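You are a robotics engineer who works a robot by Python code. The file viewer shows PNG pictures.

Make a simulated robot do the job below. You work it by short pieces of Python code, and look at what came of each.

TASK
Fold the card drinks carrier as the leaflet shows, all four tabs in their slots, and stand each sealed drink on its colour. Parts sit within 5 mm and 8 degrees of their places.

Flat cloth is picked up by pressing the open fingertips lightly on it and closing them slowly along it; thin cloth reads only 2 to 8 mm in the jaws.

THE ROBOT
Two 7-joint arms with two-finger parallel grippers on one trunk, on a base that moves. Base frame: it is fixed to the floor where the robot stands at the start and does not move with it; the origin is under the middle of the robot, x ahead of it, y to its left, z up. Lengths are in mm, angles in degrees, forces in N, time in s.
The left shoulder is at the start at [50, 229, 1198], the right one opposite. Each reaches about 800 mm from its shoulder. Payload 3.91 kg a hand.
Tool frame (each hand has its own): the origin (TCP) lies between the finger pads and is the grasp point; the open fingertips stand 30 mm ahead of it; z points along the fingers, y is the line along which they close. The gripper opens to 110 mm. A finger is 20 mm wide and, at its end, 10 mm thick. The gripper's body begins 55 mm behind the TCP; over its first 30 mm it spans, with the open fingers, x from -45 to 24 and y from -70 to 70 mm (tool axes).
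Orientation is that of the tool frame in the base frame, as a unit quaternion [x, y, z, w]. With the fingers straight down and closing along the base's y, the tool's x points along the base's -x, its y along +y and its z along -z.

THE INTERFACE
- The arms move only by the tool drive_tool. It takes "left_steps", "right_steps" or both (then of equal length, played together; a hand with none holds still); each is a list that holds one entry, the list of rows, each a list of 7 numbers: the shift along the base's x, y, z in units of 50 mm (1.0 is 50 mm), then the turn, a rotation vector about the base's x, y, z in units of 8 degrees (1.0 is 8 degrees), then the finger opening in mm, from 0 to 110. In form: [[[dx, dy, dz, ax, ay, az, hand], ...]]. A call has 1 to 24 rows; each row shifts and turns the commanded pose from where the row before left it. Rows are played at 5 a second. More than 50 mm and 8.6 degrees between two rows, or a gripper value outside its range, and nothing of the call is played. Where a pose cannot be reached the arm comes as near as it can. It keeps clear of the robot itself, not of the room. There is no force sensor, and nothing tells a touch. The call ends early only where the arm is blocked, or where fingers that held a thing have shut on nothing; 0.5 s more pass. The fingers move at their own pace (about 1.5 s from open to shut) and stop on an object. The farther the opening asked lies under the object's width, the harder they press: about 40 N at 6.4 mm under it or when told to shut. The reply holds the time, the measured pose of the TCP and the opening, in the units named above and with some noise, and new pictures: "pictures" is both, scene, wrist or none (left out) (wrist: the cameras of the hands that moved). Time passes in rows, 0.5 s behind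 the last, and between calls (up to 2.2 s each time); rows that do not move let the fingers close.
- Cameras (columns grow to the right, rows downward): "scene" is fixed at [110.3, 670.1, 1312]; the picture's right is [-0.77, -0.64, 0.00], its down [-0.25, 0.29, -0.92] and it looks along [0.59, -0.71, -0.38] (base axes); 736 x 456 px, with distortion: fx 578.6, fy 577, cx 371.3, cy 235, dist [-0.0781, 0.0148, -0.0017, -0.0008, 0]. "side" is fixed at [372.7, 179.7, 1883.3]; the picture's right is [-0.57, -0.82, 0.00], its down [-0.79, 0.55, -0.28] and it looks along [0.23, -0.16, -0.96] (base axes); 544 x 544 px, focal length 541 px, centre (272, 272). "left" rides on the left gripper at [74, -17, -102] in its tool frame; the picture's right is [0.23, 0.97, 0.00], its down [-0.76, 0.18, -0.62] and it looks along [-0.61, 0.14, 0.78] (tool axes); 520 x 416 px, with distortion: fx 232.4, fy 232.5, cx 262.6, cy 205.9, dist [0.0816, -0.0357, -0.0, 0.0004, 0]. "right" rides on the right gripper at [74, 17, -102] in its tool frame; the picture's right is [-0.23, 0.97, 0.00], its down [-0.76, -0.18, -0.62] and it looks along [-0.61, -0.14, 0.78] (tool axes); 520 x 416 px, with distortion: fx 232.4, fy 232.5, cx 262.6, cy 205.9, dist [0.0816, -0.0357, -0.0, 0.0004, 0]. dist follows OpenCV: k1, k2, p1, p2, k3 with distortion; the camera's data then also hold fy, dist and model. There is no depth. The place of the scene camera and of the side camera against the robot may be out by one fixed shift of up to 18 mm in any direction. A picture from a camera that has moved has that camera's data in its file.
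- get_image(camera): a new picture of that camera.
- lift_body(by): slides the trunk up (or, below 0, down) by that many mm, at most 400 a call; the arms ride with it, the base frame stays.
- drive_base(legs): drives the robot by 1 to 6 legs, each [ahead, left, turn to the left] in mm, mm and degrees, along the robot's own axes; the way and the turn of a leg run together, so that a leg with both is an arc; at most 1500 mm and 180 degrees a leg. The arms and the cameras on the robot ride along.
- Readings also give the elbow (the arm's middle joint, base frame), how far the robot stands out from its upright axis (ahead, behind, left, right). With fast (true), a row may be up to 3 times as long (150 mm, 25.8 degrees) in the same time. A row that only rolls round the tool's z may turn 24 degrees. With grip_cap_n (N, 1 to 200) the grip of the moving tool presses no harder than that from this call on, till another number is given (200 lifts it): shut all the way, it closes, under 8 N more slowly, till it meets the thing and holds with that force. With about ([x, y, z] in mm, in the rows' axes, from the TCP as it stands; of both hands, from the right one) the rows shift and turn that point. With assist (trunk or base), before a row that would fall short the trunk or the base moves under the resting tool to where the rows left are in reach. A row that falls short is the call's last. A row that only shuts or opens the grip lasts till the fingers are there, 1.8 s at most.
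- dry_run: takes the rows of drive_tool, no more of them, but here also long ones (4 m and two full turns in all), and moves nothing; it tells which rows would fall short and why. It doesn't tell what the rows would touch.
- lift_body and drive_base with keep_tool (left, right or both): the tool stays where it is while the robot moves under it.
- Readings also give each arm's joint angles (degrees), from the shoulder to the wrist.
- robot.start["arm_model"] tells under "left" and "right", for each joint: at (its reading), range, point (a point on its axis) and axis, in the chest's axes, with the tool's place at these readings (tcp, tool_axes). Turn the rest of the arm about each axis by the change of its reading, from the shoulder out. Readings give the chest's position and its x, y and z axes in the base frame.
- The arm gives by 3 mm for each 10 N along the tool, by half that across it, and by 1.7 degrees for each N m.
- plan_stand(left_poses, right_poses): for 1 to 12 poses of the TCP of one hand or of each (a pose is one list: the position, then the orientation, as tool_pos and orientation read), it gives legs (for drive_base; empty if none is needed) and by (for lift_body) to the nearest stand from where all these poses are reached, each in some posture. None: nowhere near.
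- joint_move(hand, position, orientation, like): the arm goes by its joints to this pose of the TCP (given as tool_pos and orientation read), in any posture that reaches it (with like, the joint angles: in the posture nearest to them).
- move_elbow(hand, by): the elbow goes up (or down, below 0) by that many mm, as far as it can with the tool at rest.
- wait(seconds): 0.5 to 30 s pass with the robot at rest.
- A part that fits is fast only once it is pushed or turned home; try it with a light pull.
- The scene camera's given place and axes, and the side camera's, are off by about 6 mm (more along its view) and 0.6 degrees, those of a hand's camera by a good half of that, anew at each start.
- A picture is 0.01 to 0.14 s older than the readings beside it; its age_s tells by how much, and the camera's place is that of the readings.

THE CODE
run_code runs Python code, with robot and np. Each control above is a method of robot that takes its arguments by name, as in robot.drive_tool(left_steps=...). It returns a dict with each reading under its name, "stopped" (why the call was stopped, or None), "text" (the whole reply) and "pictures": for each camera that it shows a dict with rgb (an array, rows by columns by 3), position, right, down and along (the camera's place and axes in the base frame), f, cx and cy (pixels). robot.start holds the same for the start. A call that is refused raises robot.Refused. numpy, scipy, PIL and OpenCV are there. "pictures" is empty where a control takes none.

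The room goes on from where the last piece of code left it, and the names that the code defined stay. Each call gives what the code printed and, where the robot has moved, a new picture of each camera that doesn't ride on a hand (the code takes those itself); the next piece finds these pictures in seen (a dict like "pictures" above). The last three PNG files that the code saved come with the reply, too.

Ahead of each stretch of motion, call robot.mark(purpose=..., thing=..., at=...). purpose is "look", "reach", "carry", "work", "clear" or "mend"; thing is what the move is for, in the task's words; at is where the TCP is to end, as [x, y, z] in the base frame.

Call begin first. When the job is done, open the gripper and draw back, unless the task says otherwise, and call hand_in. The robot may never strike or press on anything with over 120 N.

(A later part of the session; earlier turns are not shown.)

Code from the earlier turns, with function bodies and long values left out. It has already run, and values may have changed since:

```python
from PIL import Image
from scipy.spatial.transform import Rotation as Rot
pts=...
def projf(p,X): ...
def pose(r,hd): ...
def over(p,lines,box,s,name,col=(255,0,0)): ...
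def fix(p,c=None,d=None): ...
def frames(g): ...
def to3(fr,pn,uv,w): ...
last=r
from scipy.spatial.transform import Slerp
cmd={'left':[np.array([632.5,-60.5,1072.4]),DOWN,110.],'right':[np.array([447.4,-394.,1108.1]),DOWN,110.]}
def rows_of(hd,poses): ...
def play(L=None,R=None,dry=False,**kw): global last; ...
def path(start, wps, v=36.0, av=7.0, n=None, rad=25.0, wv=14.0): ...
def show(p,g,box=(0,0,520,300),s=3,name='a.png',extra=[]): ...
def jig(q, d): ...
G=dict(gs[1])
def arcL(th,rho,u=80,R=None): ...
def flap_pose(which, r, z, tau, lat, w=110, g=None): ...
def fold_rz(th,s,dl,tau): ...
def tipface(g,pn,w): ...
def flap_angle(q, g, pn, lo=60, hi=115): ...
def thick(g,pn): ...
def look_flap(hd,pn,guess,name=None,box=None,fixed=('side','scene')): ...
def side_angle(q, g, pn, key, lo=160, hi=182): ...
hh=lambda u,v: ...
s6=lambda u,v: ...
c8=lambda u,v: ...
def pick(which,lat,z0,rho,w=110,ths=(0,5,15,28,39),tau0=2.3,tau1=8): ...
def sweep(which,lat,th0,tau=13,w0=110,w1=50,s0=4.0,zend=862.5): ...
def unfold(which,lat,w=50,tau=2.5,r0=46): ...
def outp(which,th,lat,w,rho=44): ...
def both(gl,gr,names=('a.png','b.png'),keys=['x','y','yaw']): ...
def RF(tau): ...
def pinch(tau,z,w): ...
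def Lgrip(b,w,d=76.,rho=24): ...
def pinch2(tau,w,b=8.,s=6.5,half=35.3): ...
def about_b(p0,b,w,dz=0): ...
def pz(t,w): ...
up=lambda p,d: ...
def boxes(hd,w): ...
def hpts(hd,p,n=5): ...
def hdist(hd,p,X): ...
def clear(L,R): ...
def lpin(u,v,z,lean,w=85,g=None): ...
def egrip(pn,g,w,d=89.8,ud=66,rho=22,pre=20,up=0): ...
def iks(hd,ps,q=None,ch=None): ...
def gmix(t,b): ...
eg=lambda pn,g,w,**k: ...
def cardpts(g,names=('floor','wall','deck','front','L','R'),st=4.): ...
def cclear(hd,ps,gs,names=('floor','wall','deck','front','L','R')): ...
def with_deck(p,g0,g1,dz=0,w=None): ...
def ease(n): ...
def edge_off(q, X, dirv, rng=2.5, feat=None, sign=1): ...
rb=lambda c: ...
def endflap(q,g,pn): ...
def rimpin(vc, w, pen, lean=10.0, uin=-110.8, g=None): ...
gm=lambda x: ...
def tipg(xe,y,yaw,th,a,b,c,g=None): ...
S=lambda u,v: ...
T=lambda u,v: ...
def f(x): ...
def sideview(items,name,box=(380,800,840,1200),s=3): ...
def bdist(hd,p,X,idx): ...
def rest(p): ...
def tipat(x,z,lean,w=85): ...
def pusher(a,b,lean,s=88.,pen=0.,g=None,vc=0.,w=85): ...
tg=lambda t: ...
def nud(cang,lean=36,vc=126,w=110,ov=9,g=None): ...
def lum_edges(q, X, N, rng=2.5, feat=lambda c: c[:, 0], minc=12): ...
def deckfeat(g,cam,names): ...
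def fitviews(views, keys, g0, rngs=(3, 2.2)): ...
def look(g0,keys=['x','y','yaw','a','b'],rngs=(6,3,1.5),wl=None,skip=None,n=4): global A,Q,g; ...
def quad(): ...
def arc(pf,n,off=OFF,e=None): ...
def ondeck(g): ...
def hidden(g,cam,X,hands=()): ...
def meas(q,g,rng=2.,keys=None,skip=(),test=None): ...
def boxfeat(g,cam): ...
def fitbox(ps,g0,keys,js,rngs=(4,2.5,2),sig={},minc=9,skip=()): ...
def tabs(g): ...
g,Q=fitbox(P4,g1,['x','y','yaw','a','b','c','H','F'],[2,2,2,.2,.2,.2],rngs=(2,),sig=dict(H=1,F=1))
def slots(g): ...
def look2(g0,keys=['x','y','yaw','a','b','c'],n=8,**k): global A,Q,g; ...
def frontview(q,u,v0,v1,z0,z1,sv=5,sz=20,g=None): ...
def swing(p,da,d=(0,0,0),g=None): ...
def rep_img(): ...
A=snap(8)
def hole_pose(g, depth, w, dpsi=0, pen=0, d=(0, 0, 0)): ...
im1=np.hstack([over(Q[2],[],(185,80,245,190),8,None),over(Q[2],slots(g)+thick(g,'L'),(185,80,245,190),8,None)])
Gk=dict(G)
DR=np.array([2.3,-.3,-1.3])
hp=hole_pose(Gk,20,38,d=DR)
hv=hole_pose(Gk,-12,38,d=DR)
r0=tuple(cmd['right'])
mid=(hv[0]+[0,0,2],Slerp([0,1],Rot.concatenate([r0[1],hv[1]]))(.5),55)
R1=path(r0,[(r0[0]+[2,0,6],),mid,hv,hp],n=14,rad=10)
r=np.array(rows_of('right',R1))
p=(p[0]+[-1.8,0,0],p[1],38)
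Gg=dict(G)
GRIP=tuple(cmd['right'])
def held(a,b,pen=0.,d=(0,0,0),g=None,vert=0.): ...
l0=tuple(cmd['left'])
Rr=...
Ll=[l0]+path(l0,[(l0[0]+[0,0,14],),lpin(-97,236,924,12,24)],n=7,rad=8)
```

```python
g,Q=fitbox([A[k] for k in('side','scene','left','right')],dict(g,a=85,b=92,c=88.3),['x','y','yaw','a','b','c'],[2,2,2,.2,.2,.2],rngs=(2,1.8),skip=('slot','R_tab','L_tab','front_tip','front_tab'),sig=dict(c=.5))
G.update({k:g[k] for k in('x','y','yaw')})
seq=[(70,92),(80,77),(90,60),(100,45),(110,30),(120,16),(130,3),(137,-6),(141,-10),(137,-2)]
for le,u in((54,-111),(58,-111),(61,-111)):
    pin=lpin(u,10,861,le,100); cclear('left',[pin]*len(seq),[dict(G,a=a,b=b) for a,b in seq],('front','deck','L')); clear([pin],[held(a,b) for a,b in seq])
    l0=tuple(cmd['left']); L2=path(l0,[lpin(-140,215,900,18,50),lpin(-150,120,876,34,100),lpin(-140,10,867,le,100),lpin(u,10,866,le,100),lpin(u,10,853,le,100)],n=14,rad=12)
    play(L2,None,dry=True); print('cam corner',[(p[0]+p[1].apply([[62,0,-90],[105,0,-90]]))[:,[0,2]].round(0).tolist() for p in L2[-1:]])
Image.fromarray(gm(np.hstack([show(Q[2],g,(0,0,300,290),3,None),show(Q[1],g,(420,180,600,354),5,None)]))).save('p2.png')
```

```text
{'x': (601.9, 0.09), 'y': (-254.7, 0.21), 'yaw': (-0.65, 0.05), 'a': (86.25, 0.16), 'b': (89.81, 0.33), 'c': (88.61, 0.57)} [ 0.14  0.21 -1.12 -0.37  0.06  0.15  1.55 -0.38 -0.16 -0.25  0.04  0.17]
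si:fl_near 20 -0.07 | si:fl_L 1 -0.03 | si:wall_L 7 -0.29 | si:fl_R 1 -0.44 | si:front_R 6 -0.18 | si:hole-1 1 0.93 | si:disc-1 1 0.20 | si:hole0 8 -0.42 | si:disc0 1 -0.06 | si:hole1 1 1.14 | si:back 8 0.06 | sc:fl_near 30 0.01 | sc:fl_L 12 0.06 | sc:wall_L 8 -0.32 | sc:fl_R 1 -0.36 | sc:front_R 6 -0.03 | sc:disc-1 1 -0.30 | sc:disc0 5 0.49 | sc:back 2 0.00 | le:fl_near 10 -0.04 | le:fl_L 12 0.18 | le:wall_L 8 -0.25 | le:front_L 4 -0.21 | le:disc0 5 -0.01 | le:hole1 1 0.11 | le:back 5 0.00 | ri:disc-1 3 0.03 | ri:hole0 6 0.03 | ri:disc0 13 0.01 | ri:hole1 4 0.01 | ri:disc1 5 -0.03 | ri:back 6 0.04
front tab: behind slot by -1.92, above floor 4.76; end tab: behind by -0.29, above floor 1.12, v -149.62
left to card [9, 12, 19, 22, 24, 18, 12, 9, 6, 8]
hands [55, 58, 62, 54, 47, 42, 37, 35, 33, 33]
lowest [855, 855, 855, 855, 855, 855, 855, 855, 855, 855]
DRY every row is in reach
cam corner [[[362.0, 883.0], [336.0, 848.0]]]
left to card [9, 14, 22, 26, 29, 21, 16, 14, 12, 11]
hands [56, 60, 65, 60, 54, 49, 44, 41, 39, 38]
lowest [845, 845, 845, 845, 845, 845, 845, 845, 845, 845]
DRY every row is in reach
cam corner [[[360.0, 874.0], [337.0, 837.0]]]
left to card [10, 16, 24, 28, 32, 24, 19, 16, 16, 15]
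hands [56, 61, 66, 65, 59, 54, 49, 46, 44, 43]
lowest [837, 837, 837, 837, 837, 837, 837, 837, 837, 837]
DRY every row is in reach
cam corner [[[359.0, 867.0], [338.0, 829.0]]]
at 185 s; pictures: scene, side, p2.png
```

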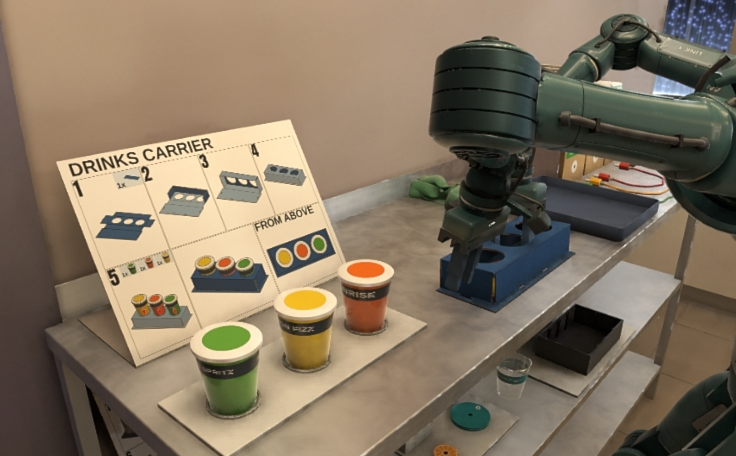

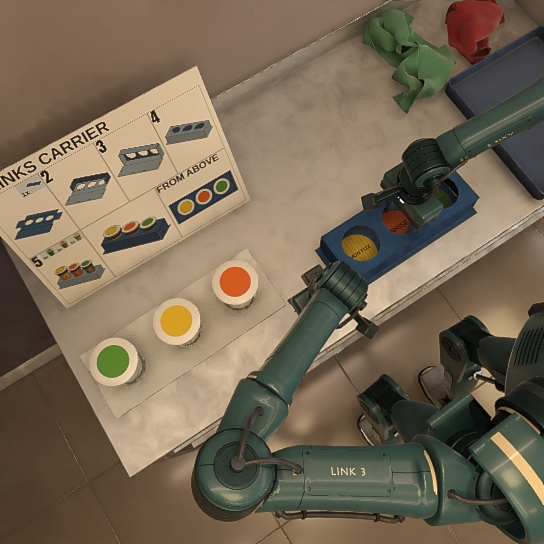

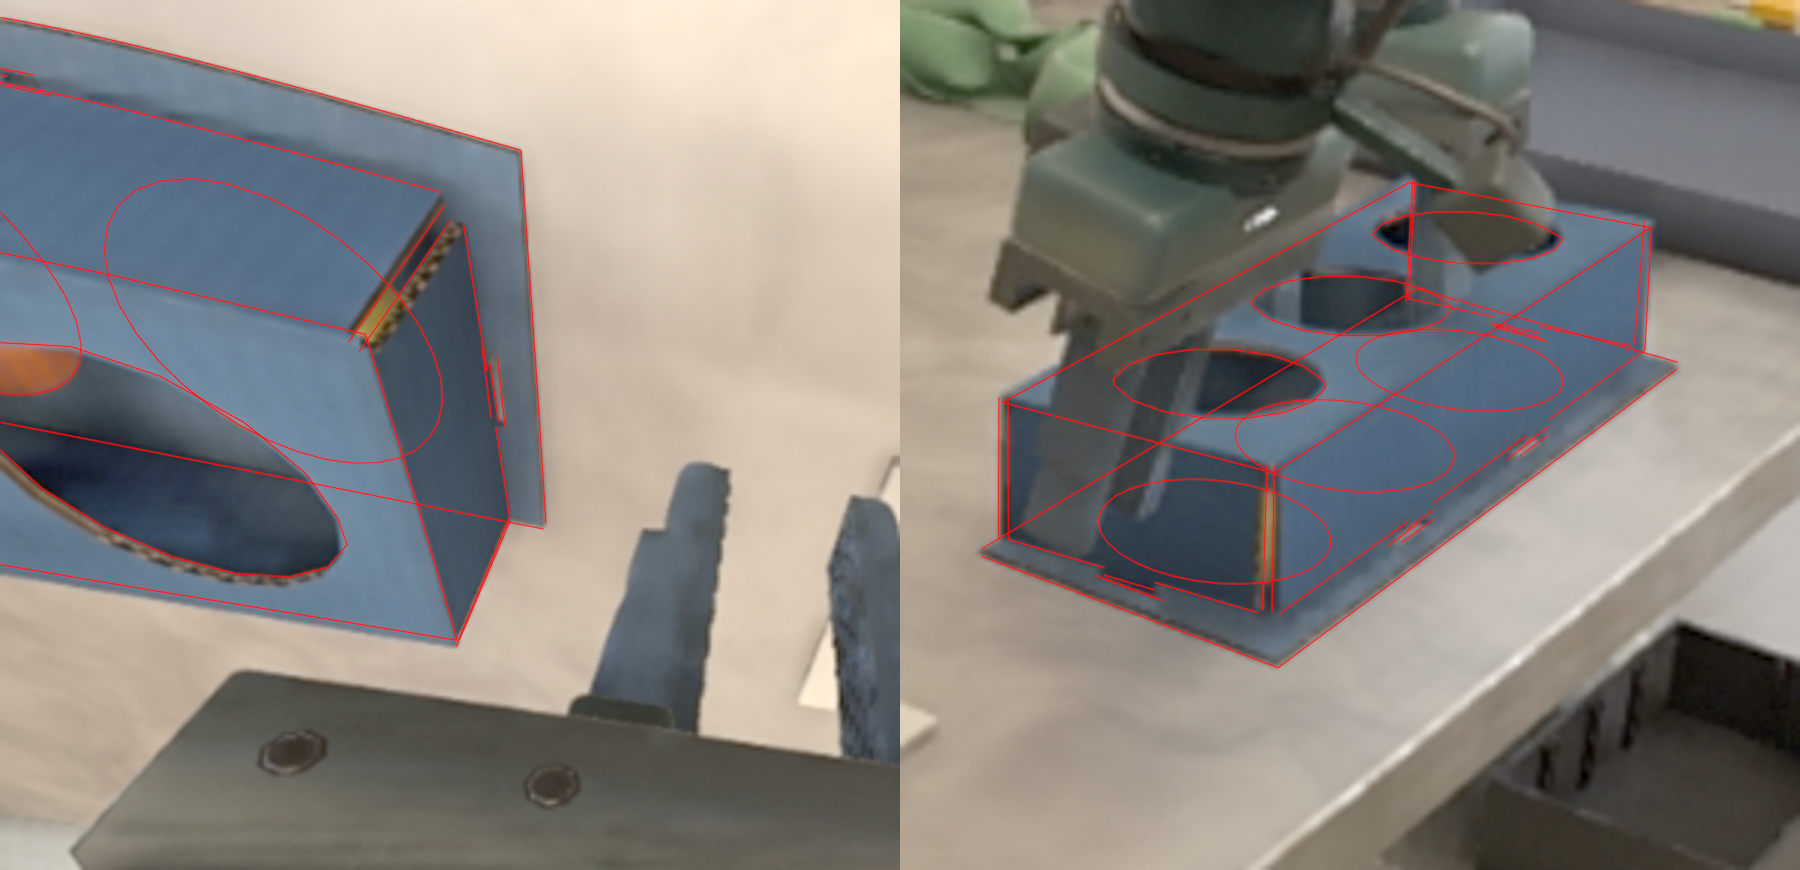

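```python
LE3,U3,V3=59,-110,20
l0=tuple(cmd['left']); L2=path(l0,[lpin(-140,215,900,18,50),lpin(-150,120,876,34,100),lpin(-140,V3,868,LE3,100),lpin(U3,V3,866,LE3,100),lpin(U3,V3,853,LE3,100)],n=14,rad=8)
n=14; ts=np.r_[np.zeros(3),ease(8),np.ones(3)]
p0=tuple(cmd['right']); pe=held(86.25,88.6,5.5); d0=p0[0]-pe[0]; print(d0)
abs_=[(86.25+(69-86.25)*t,88.6+2*t) for t in ts]
Rr=[held(a,b,5.5-3*t,d0*(1-t)) for (a,b),t in zip(abs_,ts)]
clear(L2,Rr); cclear('left',L2,[dict(G,a=a,b=b+1) for a,b in abs_],('front','L','deck')); r=play(L2,Rr,dry=True)
if 'every row' in r['text']:
    robot.mark(purpose='reach',thing='floor of the drinks carrier',at=L2[-1][0].tolist())
    play(L2,Rr)
    look2(dict(G,a=69,b=91,c=88.4),['x','y','yaw','a','b'],n=2,skip=('slot','R_tab','L_tab'),rngs=(5,3,2)); quad()
```

```text
[-0.85 -1.3   0.14]
hands [86, 95, 109, 104, 102, 84, 67, 59, 59, 62, 64, 55, 52, 58]
lowest [974, 974, 974, 967, 952, 935, 918, 902, 886, 870, 855, 848, 842, 834]
left to card [55, 42, 33, 19, 23, 26, 28, 27, 28, 29, 29, 15, 11, 18]
DRY every row is in reach
left cmd [ 469.86 -233.19  878.05] err [-0.86 -1.31  9.65] fk err [ 1.62 -0.35 11.55] rot [-0.14 -1.26  0.19] w 99.5 q [  85.2   -7.  -135.3  121.6 -157.3  106.3  -33.9]
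right cmd [ 574.8  -254.74  937.11] err [-1.9  -0.86  2.39] fk err [-1.47  0.03  6.46] rot [ 0.15 -0.2  -0.15] w 53.5 q [  98.8    6.8 -118.7   73.8  -54.6   76.9  -33.7]
t 190.6 chest [128.7, -240.0, 1193.4] [-414.0, 89.0]
left cam rep - cmd [ 0.07 -2.94  4.94]
right cam rep - cmd [-1.53 -1.29  3.67]
{'x': (602.64, 0.11), 'y': (-254.27, 0.13), 'yaw': (-0.65, 0.04), 'a': (70.94, 0.18), 'b': (89.29, 0.24)} [-12.15   0.04  -2.76   0.09  -0.18   0.16   1.47   1.3   -0.95  -0.62   0.22   0.18]
si:fl_near 13 -0.08 | si:fl_L 11 -0.01 | si:wall_L 8 -0.21 | si:front_tipL 6 -0.04 | si:fl_R 2 -0.24 | si:front_R 8 -0.20 | si:front_tipR 1 -0.23 | si:front_tabR 1 1.40 | si:front_tipM 2 -0.11 | si:hole-1 1 0.13 | si:disc-1 4 0.17 | si:hole0 7 -0.18 | si:disc0 6 -0.17 | si:hole1 3 0.98 | si:disc1 5 -0.32 | si:back 14 0.03 | sc:fl_near 7 -0.09 | sc:fl_L 12 0.03 | sc:wall_L 8 -0.38 | sc:front_tipL 1 0.72 | sc:fl_R 1 -0.41 | sc:front_R 1 0.00 | sc:front_tipR 10 0.05 | sc:hole-1 4 1.24 | sc:disc-1 8 -0.17 | sc:disc0 11 -0.02 | sc:hole1 3 0.89 | sc:disc1 16 -0.11 | sc:back 21 -0.04 | le:fl_near 23 -0.08 | le:fl_L 8 -0.06 | le:fl_R 6 0.18 | le:disc-1 17 -0.04 | le:disc0 26 -0.34 | le:disc1 13 -0.10 | ri:fl_near 5 -0.39 | ri:front_tipL 1 1.21 | ri:disc-1 6 -0.16 | ri:hole0 12 -0.22 | ri:disc0 12 0.07 | ri:hole1 7 -0.01 | ri:disc1 6 -0.07 | ri:back 6 0.01
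front tab: behind slot by -2.62, above floor 34.01; end tab: behind by -0.78, above floor 15.66, v -149.62
at 193 s; pictures: scene, side, p2.png
```

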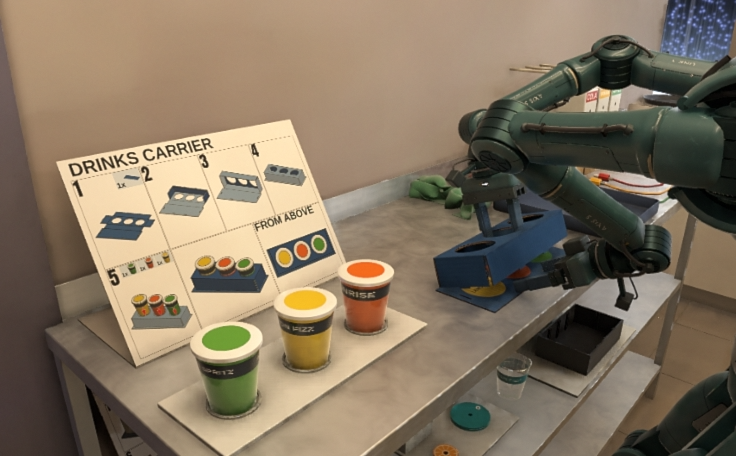

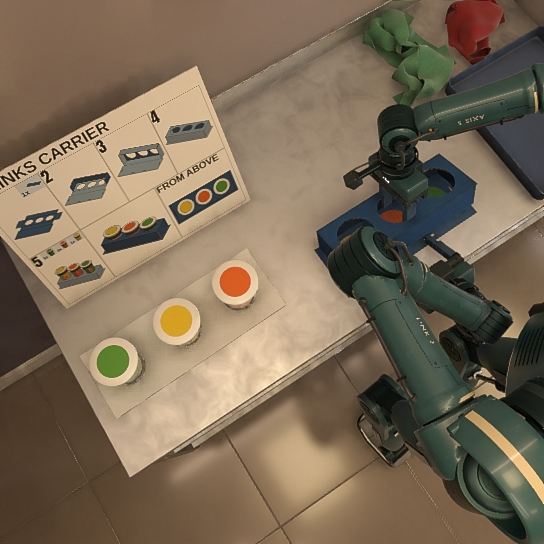

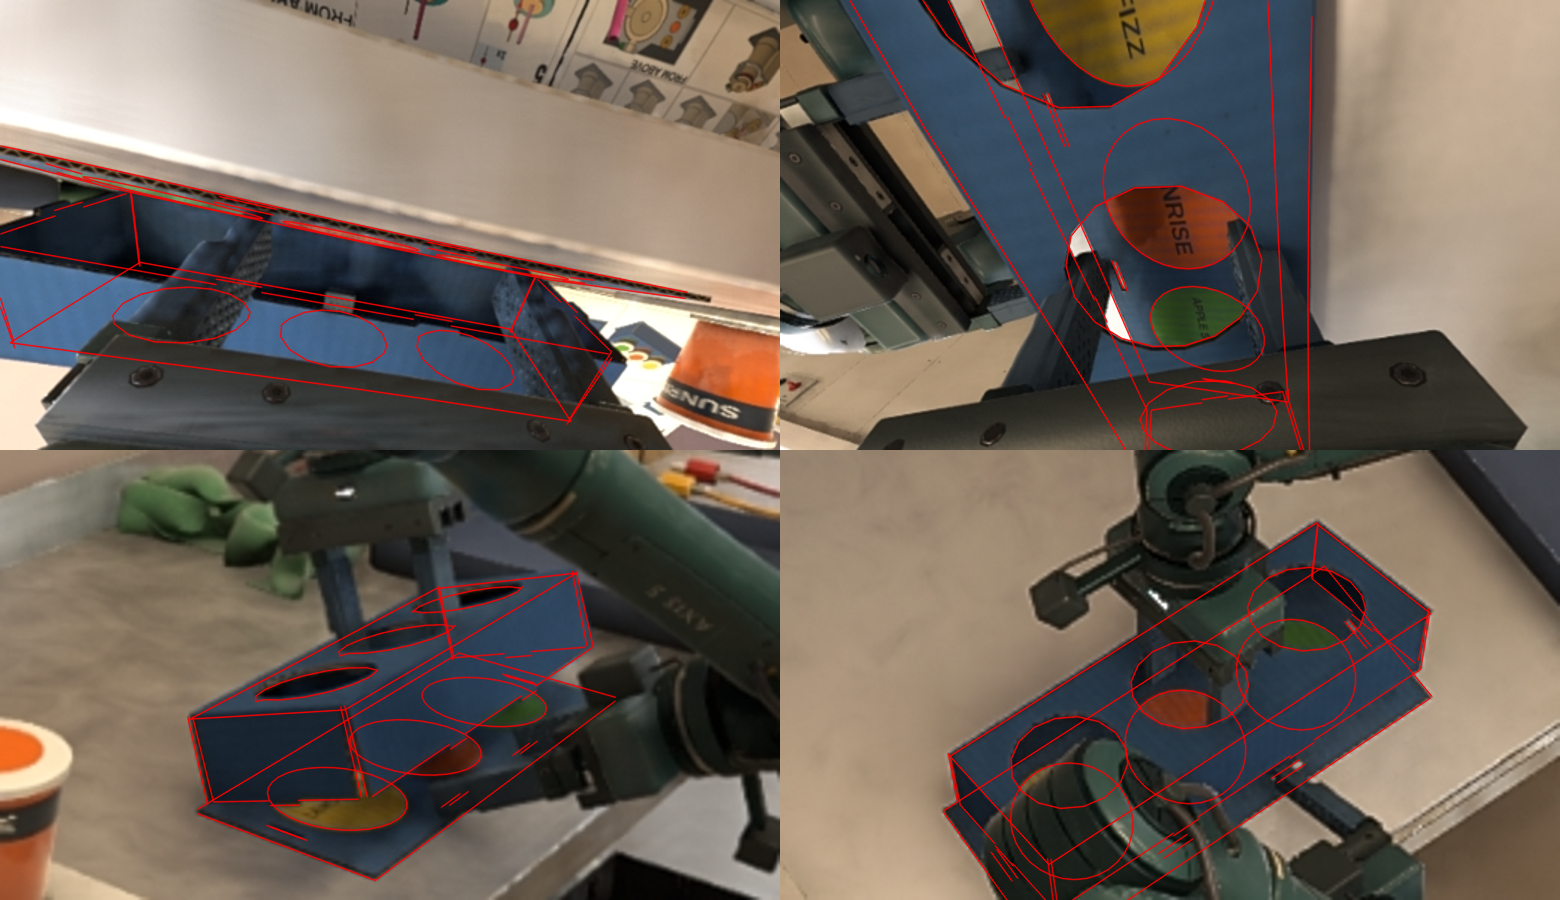

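```python
def abpath(wps,n):
    W_=np.array(wps,float); P_=[held(*w[:3]) for w in W_]; sp=np.r_[0,np.cumsum([max(np.linalg.norm(q[0]-p[0]),np.degrees((q[1]*p[1].inv()).magnitude())*1.2) for p,q in zip(P_,P_[1:])])]
    return [held(*[np.interp(u,sp,W_[:,k]) for k in range(3)]) for u in ease(n)*sp[-1]]
Rr=abpath([(69,90.6,2.5),(80,74,3),(92,55,3),(104,37,3),(116,20,3),(130,2,3)],12)
r=play(None,Rr+[held(145,-19,3)],dry=True); clear(None,Rr)
robot.mark(purpose='work',thing='back wall of the drinks carrier',at=Rr[-1][0].tolist())
play(None,Rr)
look2(dict(G,x=602.3,a=126,b=8,c=88.4),['x','y','yaw','a','b'],n=2,skip=('slot','R_tab','L_tab'),rngs=(6,4,2)); quad()
```

```text
DRY every row is in reach
hands [59, 61, 63, 66, 68, 64, 61, 57, 54, 51, 49, 48]
lowest [834, 834, 834, 834, 834, 834, 834, 834, 834, 834, 834, 834]
left cmd [ 469.86 -233.19  878.05] err [-0.96 -1.21  7.45] fk err [ 1.38 -0.72 11.83] rot [ 0.02 -1.41  0.14] w 99.5 q [  85.2   -7.1 -135.3  121.6 -157.3  106.4  -33.8]
right cmd [ 542.43 -254.37  945.85] err [-0.93  0.67  6.45] fk err [ 0.25 -0.67  9.49] rot [ 0.19 -0.99 -0.2 ] w 53.5 q [  89.5    2.6 -114.6   56.6  -40.5  100.   -41. ]
t 197.3 chest [128.2, -239.7, 1193.2] [-414.0, 89.0]
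left cam rep - cmd [-0.43 -2.64  5.19]
right cam rep - cmd [-1.84 -2.25  5.98]
{'x': (602.43, 0.15), 'y': (-254.08, 0.13), 'yaw': (-0.7, 0.05), 'a': (124.91, 0.31), 'b': (8.58, 0.45)} [-5.66  1.63 -1.06 -0.11 -0.13  0.55  1.34 -0.02 -2.83 -0.42  0.14 -0.06]
si:fl_L 11 -0.10 | si:wall_L 3 0.22 | si:front_tipL 4 0.29 | si:fl_R 2 -0.23 | si:wall_R 8 0.09 | si:front_R 8 0.02 | si:front_tipR 12 0.05 | si:front_tabR 4 -0.15 | si:front_tipM 7 -0.13 | si:hole-1 9 -0.61 | si:disc-1 5 0.08 | si:hole0 6 -0.17 | si:disc0 2 -0.18 | si:hole1 5 0.09 | si:disc1 3 -0.59 | si:back 6 0.47 | sc:fl_near 7 -0.24 | sc:fl_L 12 -0.02 | sc:wall_L 8 -0.25 | sc:front_tipL 3 -0.19 | sc:fl_R 1 -0.28 | sc:front_tabR 3 0.12 | sc:front_tipM 9 0.03 | sc:disc-1 11 0.05 | sc:disc0 13 0.00 | sc:disc1 19 -0.12 | le:fl_near 22 -0.19 | le:fl_L 10 -0.42 | le:fl_R 7 -0.21 | le:wall_R 8 0.01 | le:disc-1 18 -0.12 | le:disc0 28 -0.28 | le:disc1 14 -0.18 | ri:fl_near 5 -0.02 | ri:hole0 6 -0.39 | ri:hole1 8 -0.02
front tab: behind slot by -62.08, above floor 82.74; end tab: behind by -63.41, above floor 43.30, v -149.62
at 199 s; pictures: scene, side, p2.png
```

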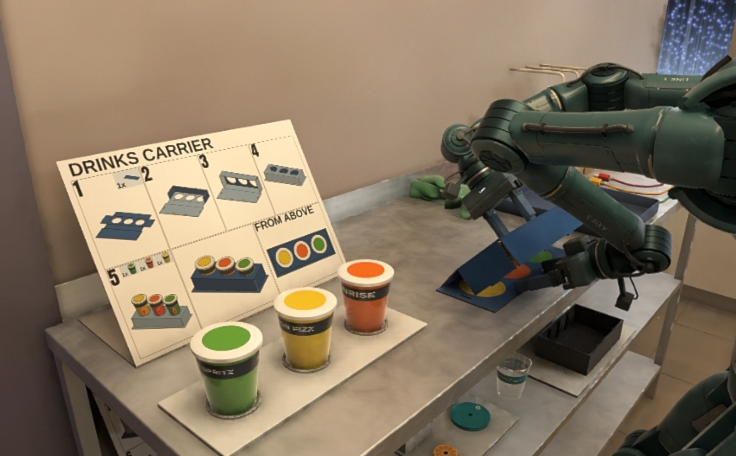

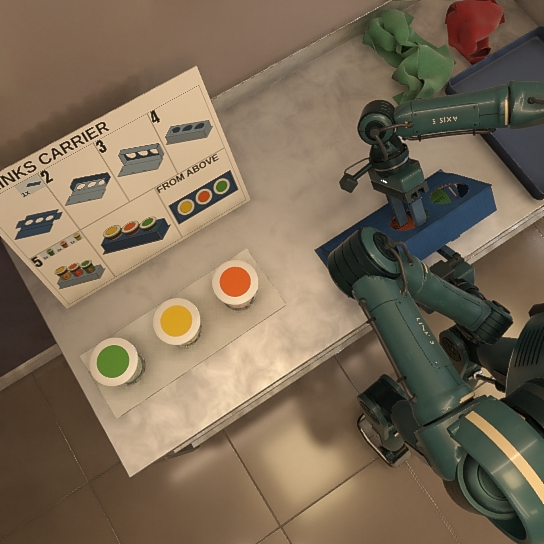

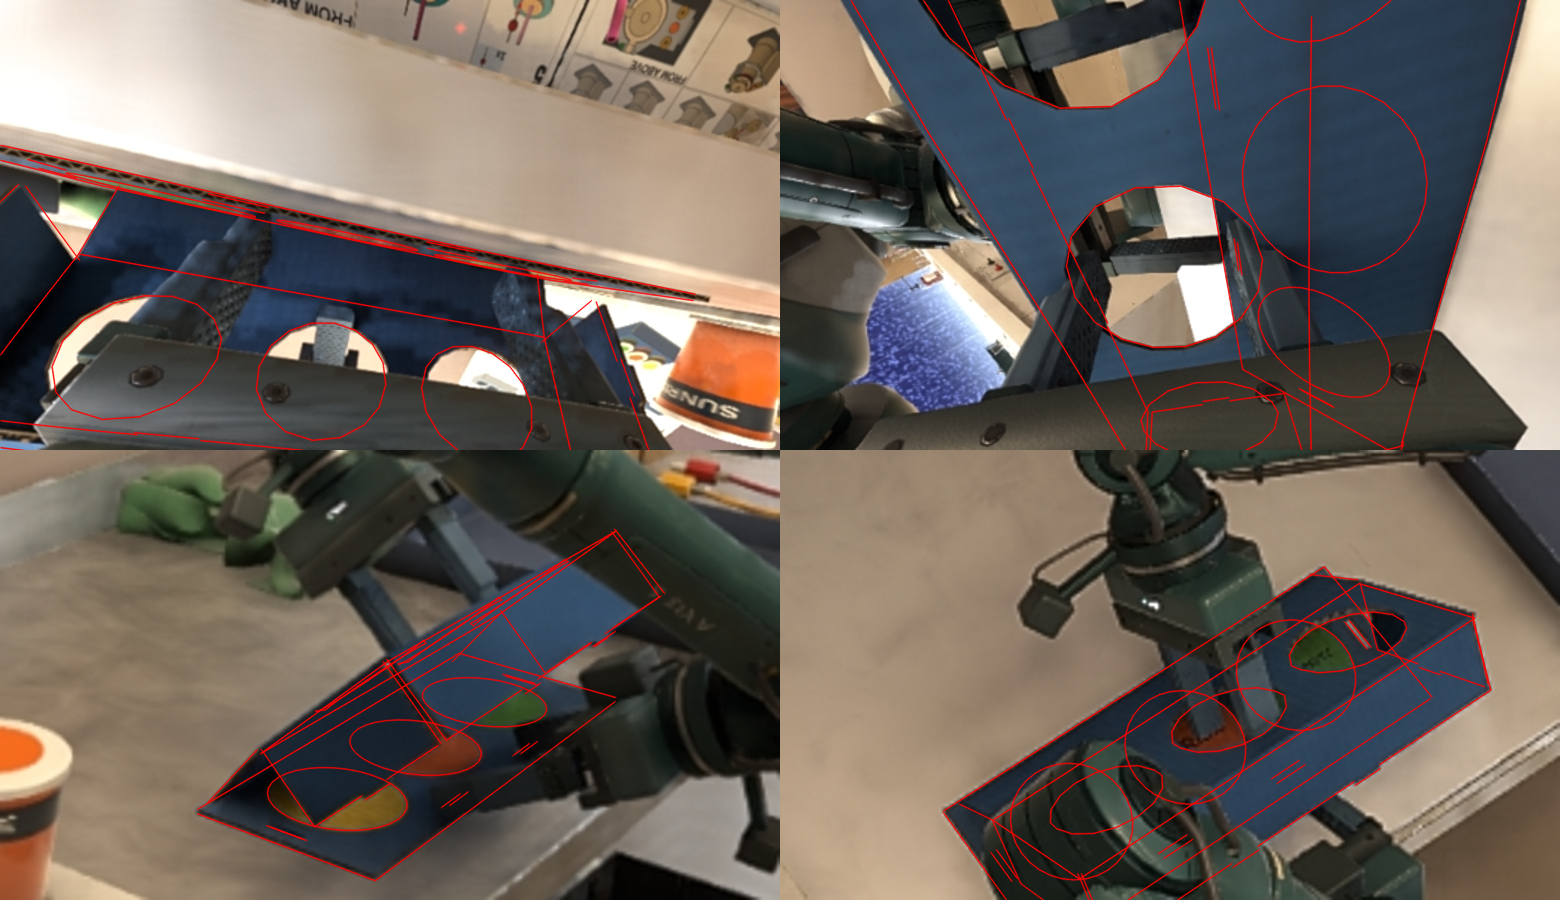

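```python
Rr=abpath([(130,2,3),(138,-9,3),(146.5,-20,3)],4)
r=play(None,Rr,dry=True); clear(None,Rr)
if 'every row' in r['text']:
    robot.mark(purpose='work',thing='back wall of the drinks carrier',at=Rr[-1][0].tolist())
    play(None,Rr)
    look2(dict(G,x=602.3,y=-254.2,a=141,b=-12.5,c=88.4),['x','y','yaw','a','b'],n=2,skip=('slot','R_tab','L_tab','back'),rngs=(6,4,2)); quad()
    print('corner',to3(frames(g),'L',[3.8,52.2],0)[0][2]-861); cclear('left',[(*pose(last,'left'),100)],g,('front',))
```

```text
DRY every row is in reach
hands [47, 45, 42, 41]
lowest [834, 834, 834, 834]
left cmd [ 469.86 -233.19  878.05] err [-1.46 -1.41  7.45] fk err [ 1.08 -0.32 11.56] rot [-0.04 -1.41  0.24] w 99.5 q [  85.2   -7.  -135.3  121.7 -157.3  106.3  -33.8]
right cmd [ 537.34 -254.31  937.27] err [-4.14  1.31  3.73] fk err [-2.65  0.26  8.13] rot [ 0.05 -0.35 -0.26] w 53.5 q [  85.8    0.7 -114.5   51.5  -38.4  104.6  -42.4]
t 202.5 chest [128.4, -241.4, 1193.2] [-414.0, 89.0]
left cam rep - cmd [ 1.27 -2.94  4.94]
right cam rep - cmd [-3.67 -0.45  5.86]
{'x': (602.2, 0.16), 'y': (-254.19, 0.15), 'yaw': (-0.7, 0.07), 'a': (142.42, 0.4), 'b': (-14.15, 0.58)} [-9.52  5.68 -0.78 -0.06 -0.03  0.    2.78 -0.68 -0.63  0.12 -0.21 -0.05]
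si:fl_near 1 1.20 | si:fl_L 11 -0.06 | si:wall_L 1 0.43 | si:front_tipL 1 -1.07 | si:fl_R 2 -0.30 | si:wall_R 8 0.02 | si:front_R 8 0.14 | si:front_tipR 12 0.04 | si:front_tabR 4 0.02 | si:front_tipM 7 0.04 | si:hole-1 9 -1.09 | si:disc-1 3 0.17 | si:hole0 6 -0.33 | si:disc0 1 0.59 | si:hole1 2 -1.40 | si:disc1 3 -0.56 | sc:fl_near 7 -0.32 | sc:fl_L 12 -0.00 | sc:wall_L 1 0.23 | sc:front_tipL 4 -0.14 | sc:front_R 1 1.36 | sc:front_tipR 1 -0.56 | sc:front_tabR 1 1.42 | sc:disc-1 9 0.15 | sc:disc0 9 0.05 | sc:disc1 10 -0.08 | le:fl_near 22 -0.20 | le:fl_L 8 -0.14 | le:fl_R 7 -0.23 | le:wall_R 7 0.02 | le:disc-1 14 -0.10 | le:disc0 28 -0.27 | le:disc1 13 -0.05 | ri:fl_near 1 -0.09 | ri:hole0 11 -0.08 | ri:hole1 5 -0.14
front tab: behind slot by -68.29, above floor 81.57; end tab: behind by -72.64, above floor 38.88, v -149.62
corner 2.0855276098147897
left to card [14]
at 204 s; pictures: scene, side, p2.png
```

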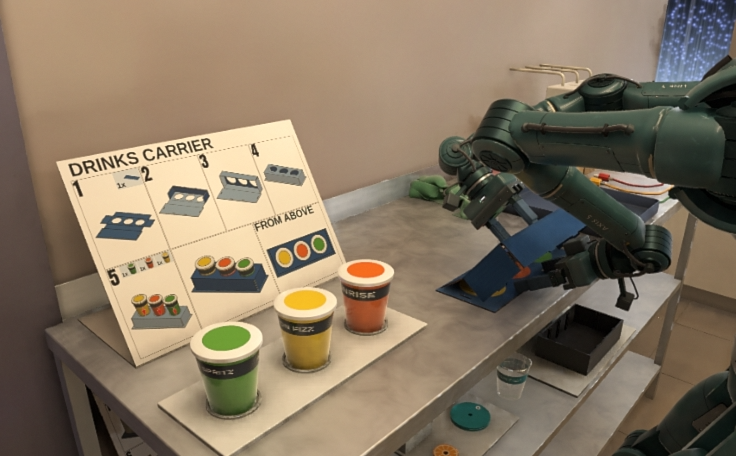

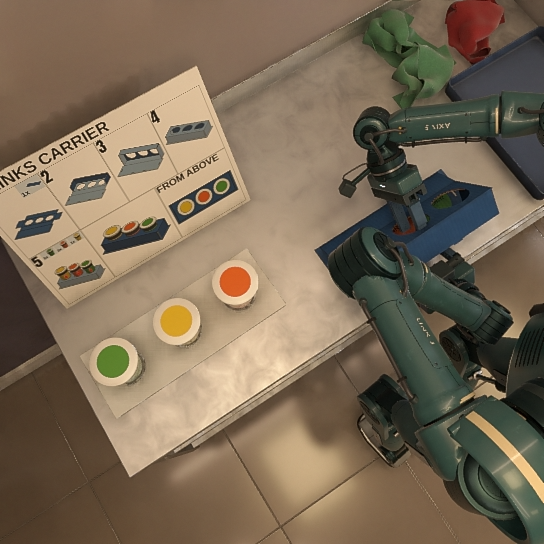

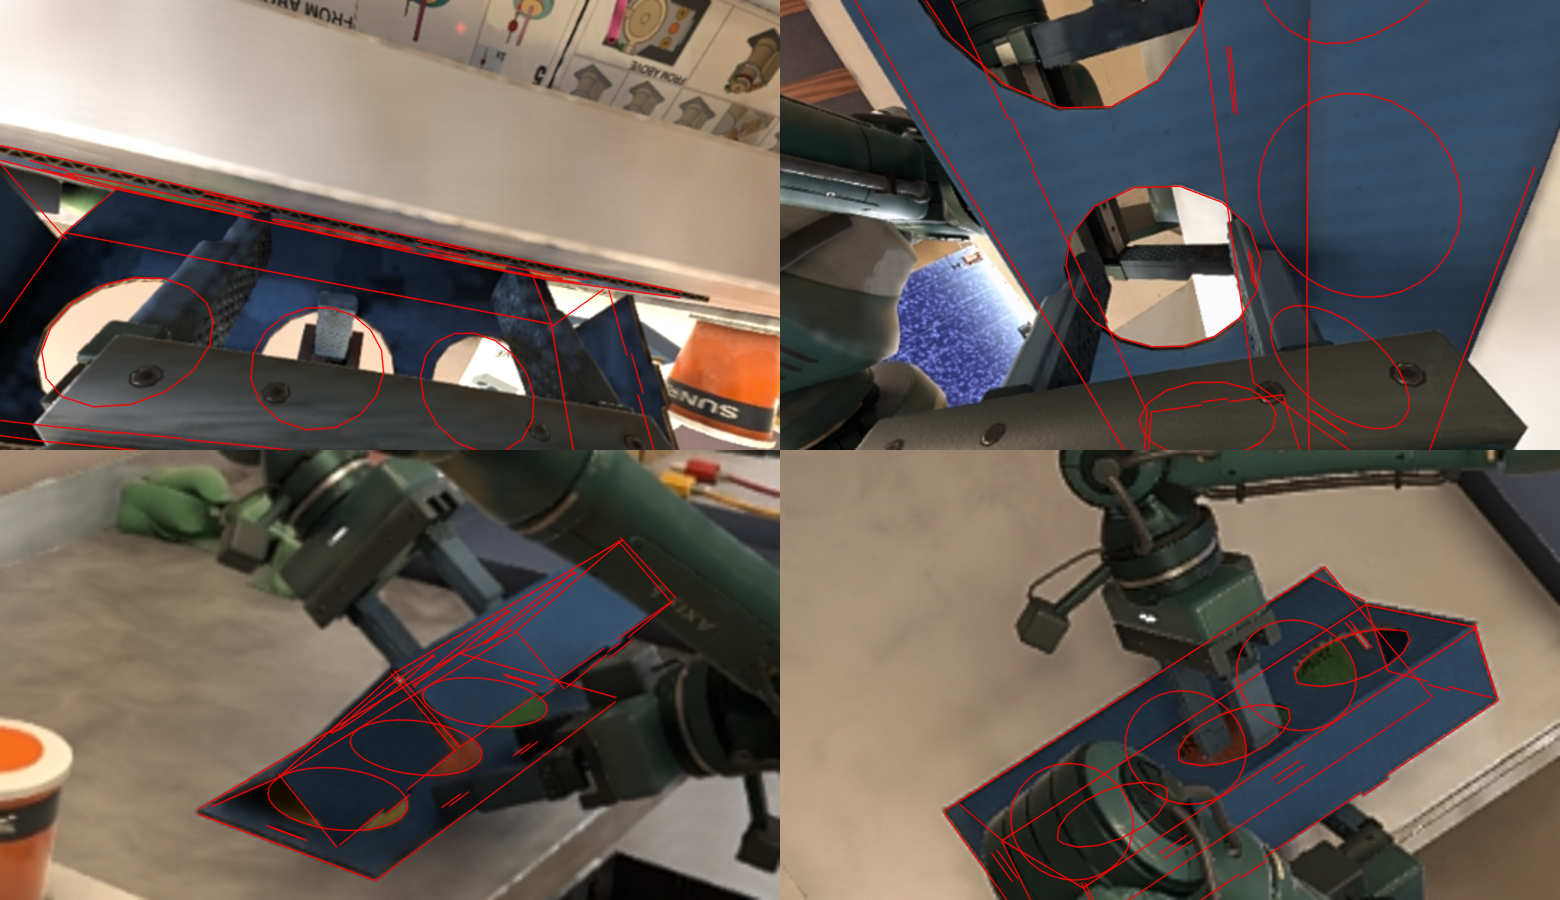

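```python
robot.mark(purpose='work',thing='back wall of the drinks carrier',at=cmd['right'][0].tolist())
r=robot.wait(seconds=30); print(r['clock'],r['right_tool_pos'],r['right_grip_width'])
G.update(x=602.3,y=-254.3,yaw=-.68)
Rr=abpath([(146.5,-20,3),(128,2,3),(110,26,3),(96,48,4),(89.5,61,6),(89.5,63,8)],12); clear(None,Rr)
robot.mark(purpose='work',thing='back wall of the drinks carrier',at=Rr[-1][0].tolist())
play(None,Rr)
look2(dict(G,a=90,b=64,c=88.4),['x','y','yaw','a','b','c'],n=2,skip=('slot','R_tab','L_tab'),rngs=(4,3,2)); quad()
```

```text
234.5 [533.4, -253.7, 940.5] 53.5
hands [43, 46, 50, 53, 56, 60, 62, 64, 66, 63, 60, 58]
lowest [834, 834, 834, 834, 834, 834, 834, 834, 834, 834, 834, 834]
left cmd [ 469.86 -233.19  878.05] err [-1.46 -1.41  7.45] fk err [ 0.82 -0.68 10.91] rot [ 0.02 -1.51  0.14] w 99.5 q [  85.1   -7.1 -135.4  121.6 -157.4  106.3  -33.8]
right cmd [ 561.15 -254.16  940.44] err [-3.65 -0.44  7.36] fk err [-1.85  0.26 10.5 ] rot [-0.25 -0.27  0.03] w 53.5 q [  97.3    6.3 -117.3   71.2  -50.2   82.7  -35.4]
t 237.5 chest [128.0, -241.6, 1193.7] [-414.0, 89.0]
left cam rep - cmd [ 1.27 -2.94  4.84]
right cam rep - cmd [-3.13 -0.82  8.56]
{'x': (603.05, 0.12), 'y': (-253.84, 0.14), 'yaw': (-0.6, 0.05), 'a': (91.87, 0.18), 'b': (61.89, 0.24), 'c': (88.13, 0.28)} [-9.81 -1.23 -0.77 -0.02  0.01  1.87  2.68  1.31 -0.36 -0.06  0.29  0.24]
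si:fl_near 13 -0.10 | si:fl_L 12 -0.08 | si:wall_L 7 -0.27 | si:front_tipL 2 -1.05 | si:front_tabL 1 -0.70 | si:front_R 8 -0.38 | si:front_tipR 12 0.40 | si:front_tabR 4 -0.09 | si:front_tipM 7 0.43 | si:hole-1 5 -0.93 | si:disc-1 6 0.22 | si:hole0 11 0.12 | si:disc0 2 0.17 | si:hole1 10 0.52 | si:disc1 4 -0.35 | si:back 17 0.03 | sc:fl_near 7 -0.25 | sc:fl_L 12 -0.02 | sc:wall_L 8 -0.42 | sc:front_tipR 10 -0.10 | sc:hole-1 6 0.50 | sc:disc-1 9 -0.06 | sc:hole0 2 -0.64 | sc:disc0 11 -0.03 | sc:hole1 2 1.01 | sc:disc1 17 -0.06 | sc:back 20 -0.02 | le:fl_near 23 -0.12 | le:fl_L 9 -0.03 | le:fl_R 7 -0.21 | le:wall_R 7 0.02 | le:disc-1 17 -0.07 | le:disc0 28 -0.33 | le:disc1 13 -0.24 | ri:fl_near 9 -0.10 | ri:front_tipL 1 0.15 | ri:disc-1 5 -0.09 | ri:hole0 7 -0.12 | ri:disc0 8 -0.12 | ri:hole1 6 -0.04 | ri:disc1 3 0.02
front tab: behind slot by -27.85, above floor 50.62; end tab: behind by -25.89, above floor 26.51, v -149.62
at 239 s; pictures: scene, side, p2.png
```

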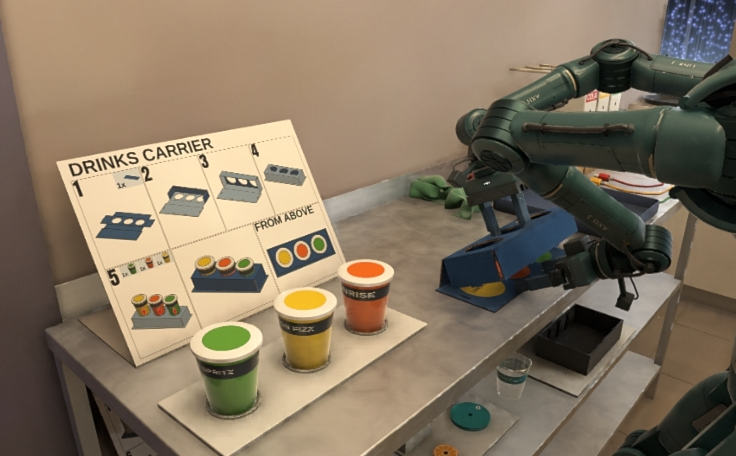

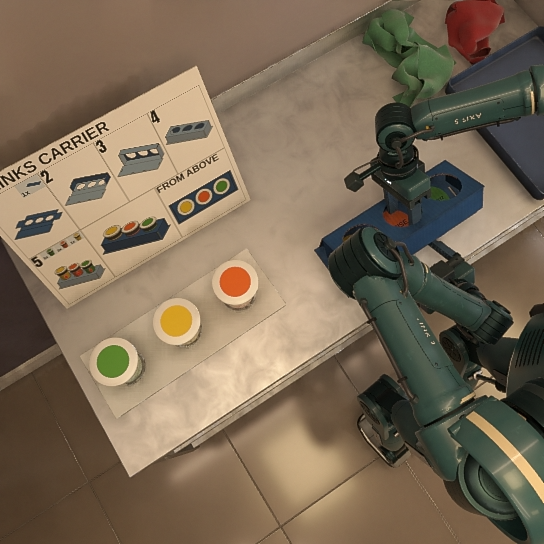

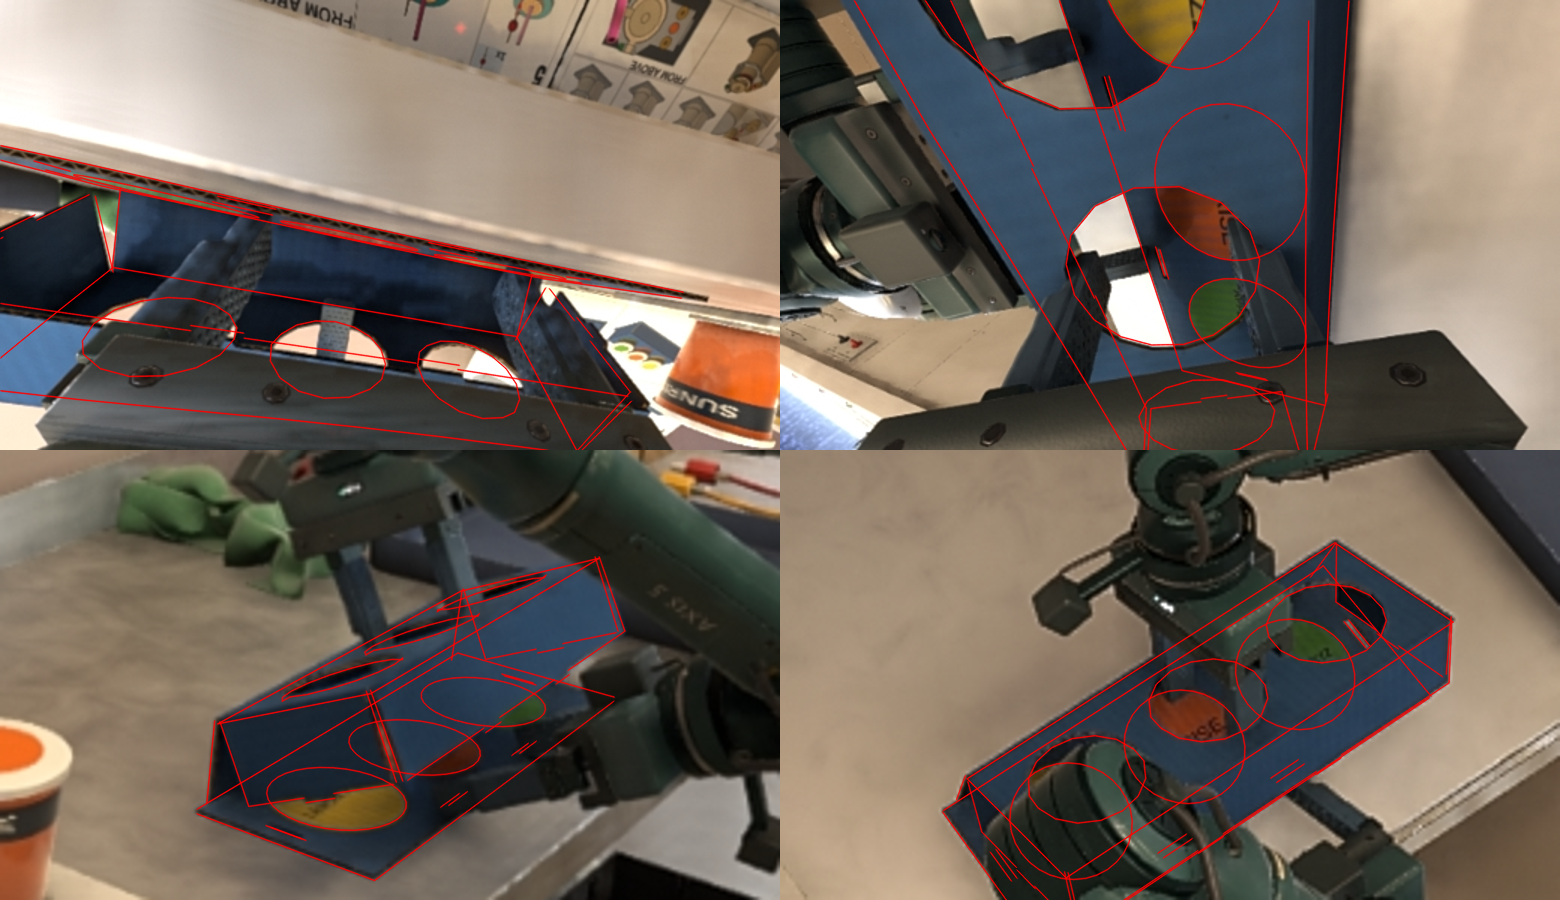

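```python
qL0=fix(A['left'])
def f(x):
    q=jig(qL0,x); fr=frames(g); o=[]
    for X,px in pts: o+=list(projf(q,X)[0]-px)
    return np.r_[o,x/np.array([3,3,3,.4,.4,.4])*.5]
im=np.vstack([over(qL0,[],(0,90,520,300),3.5,None),show(qL0,g,(0,90,520,300),3.5,None)]); Image.fromarray(gm(im)).save('p2.png')
```

```text
at 239 s; pictures: p2.png
```

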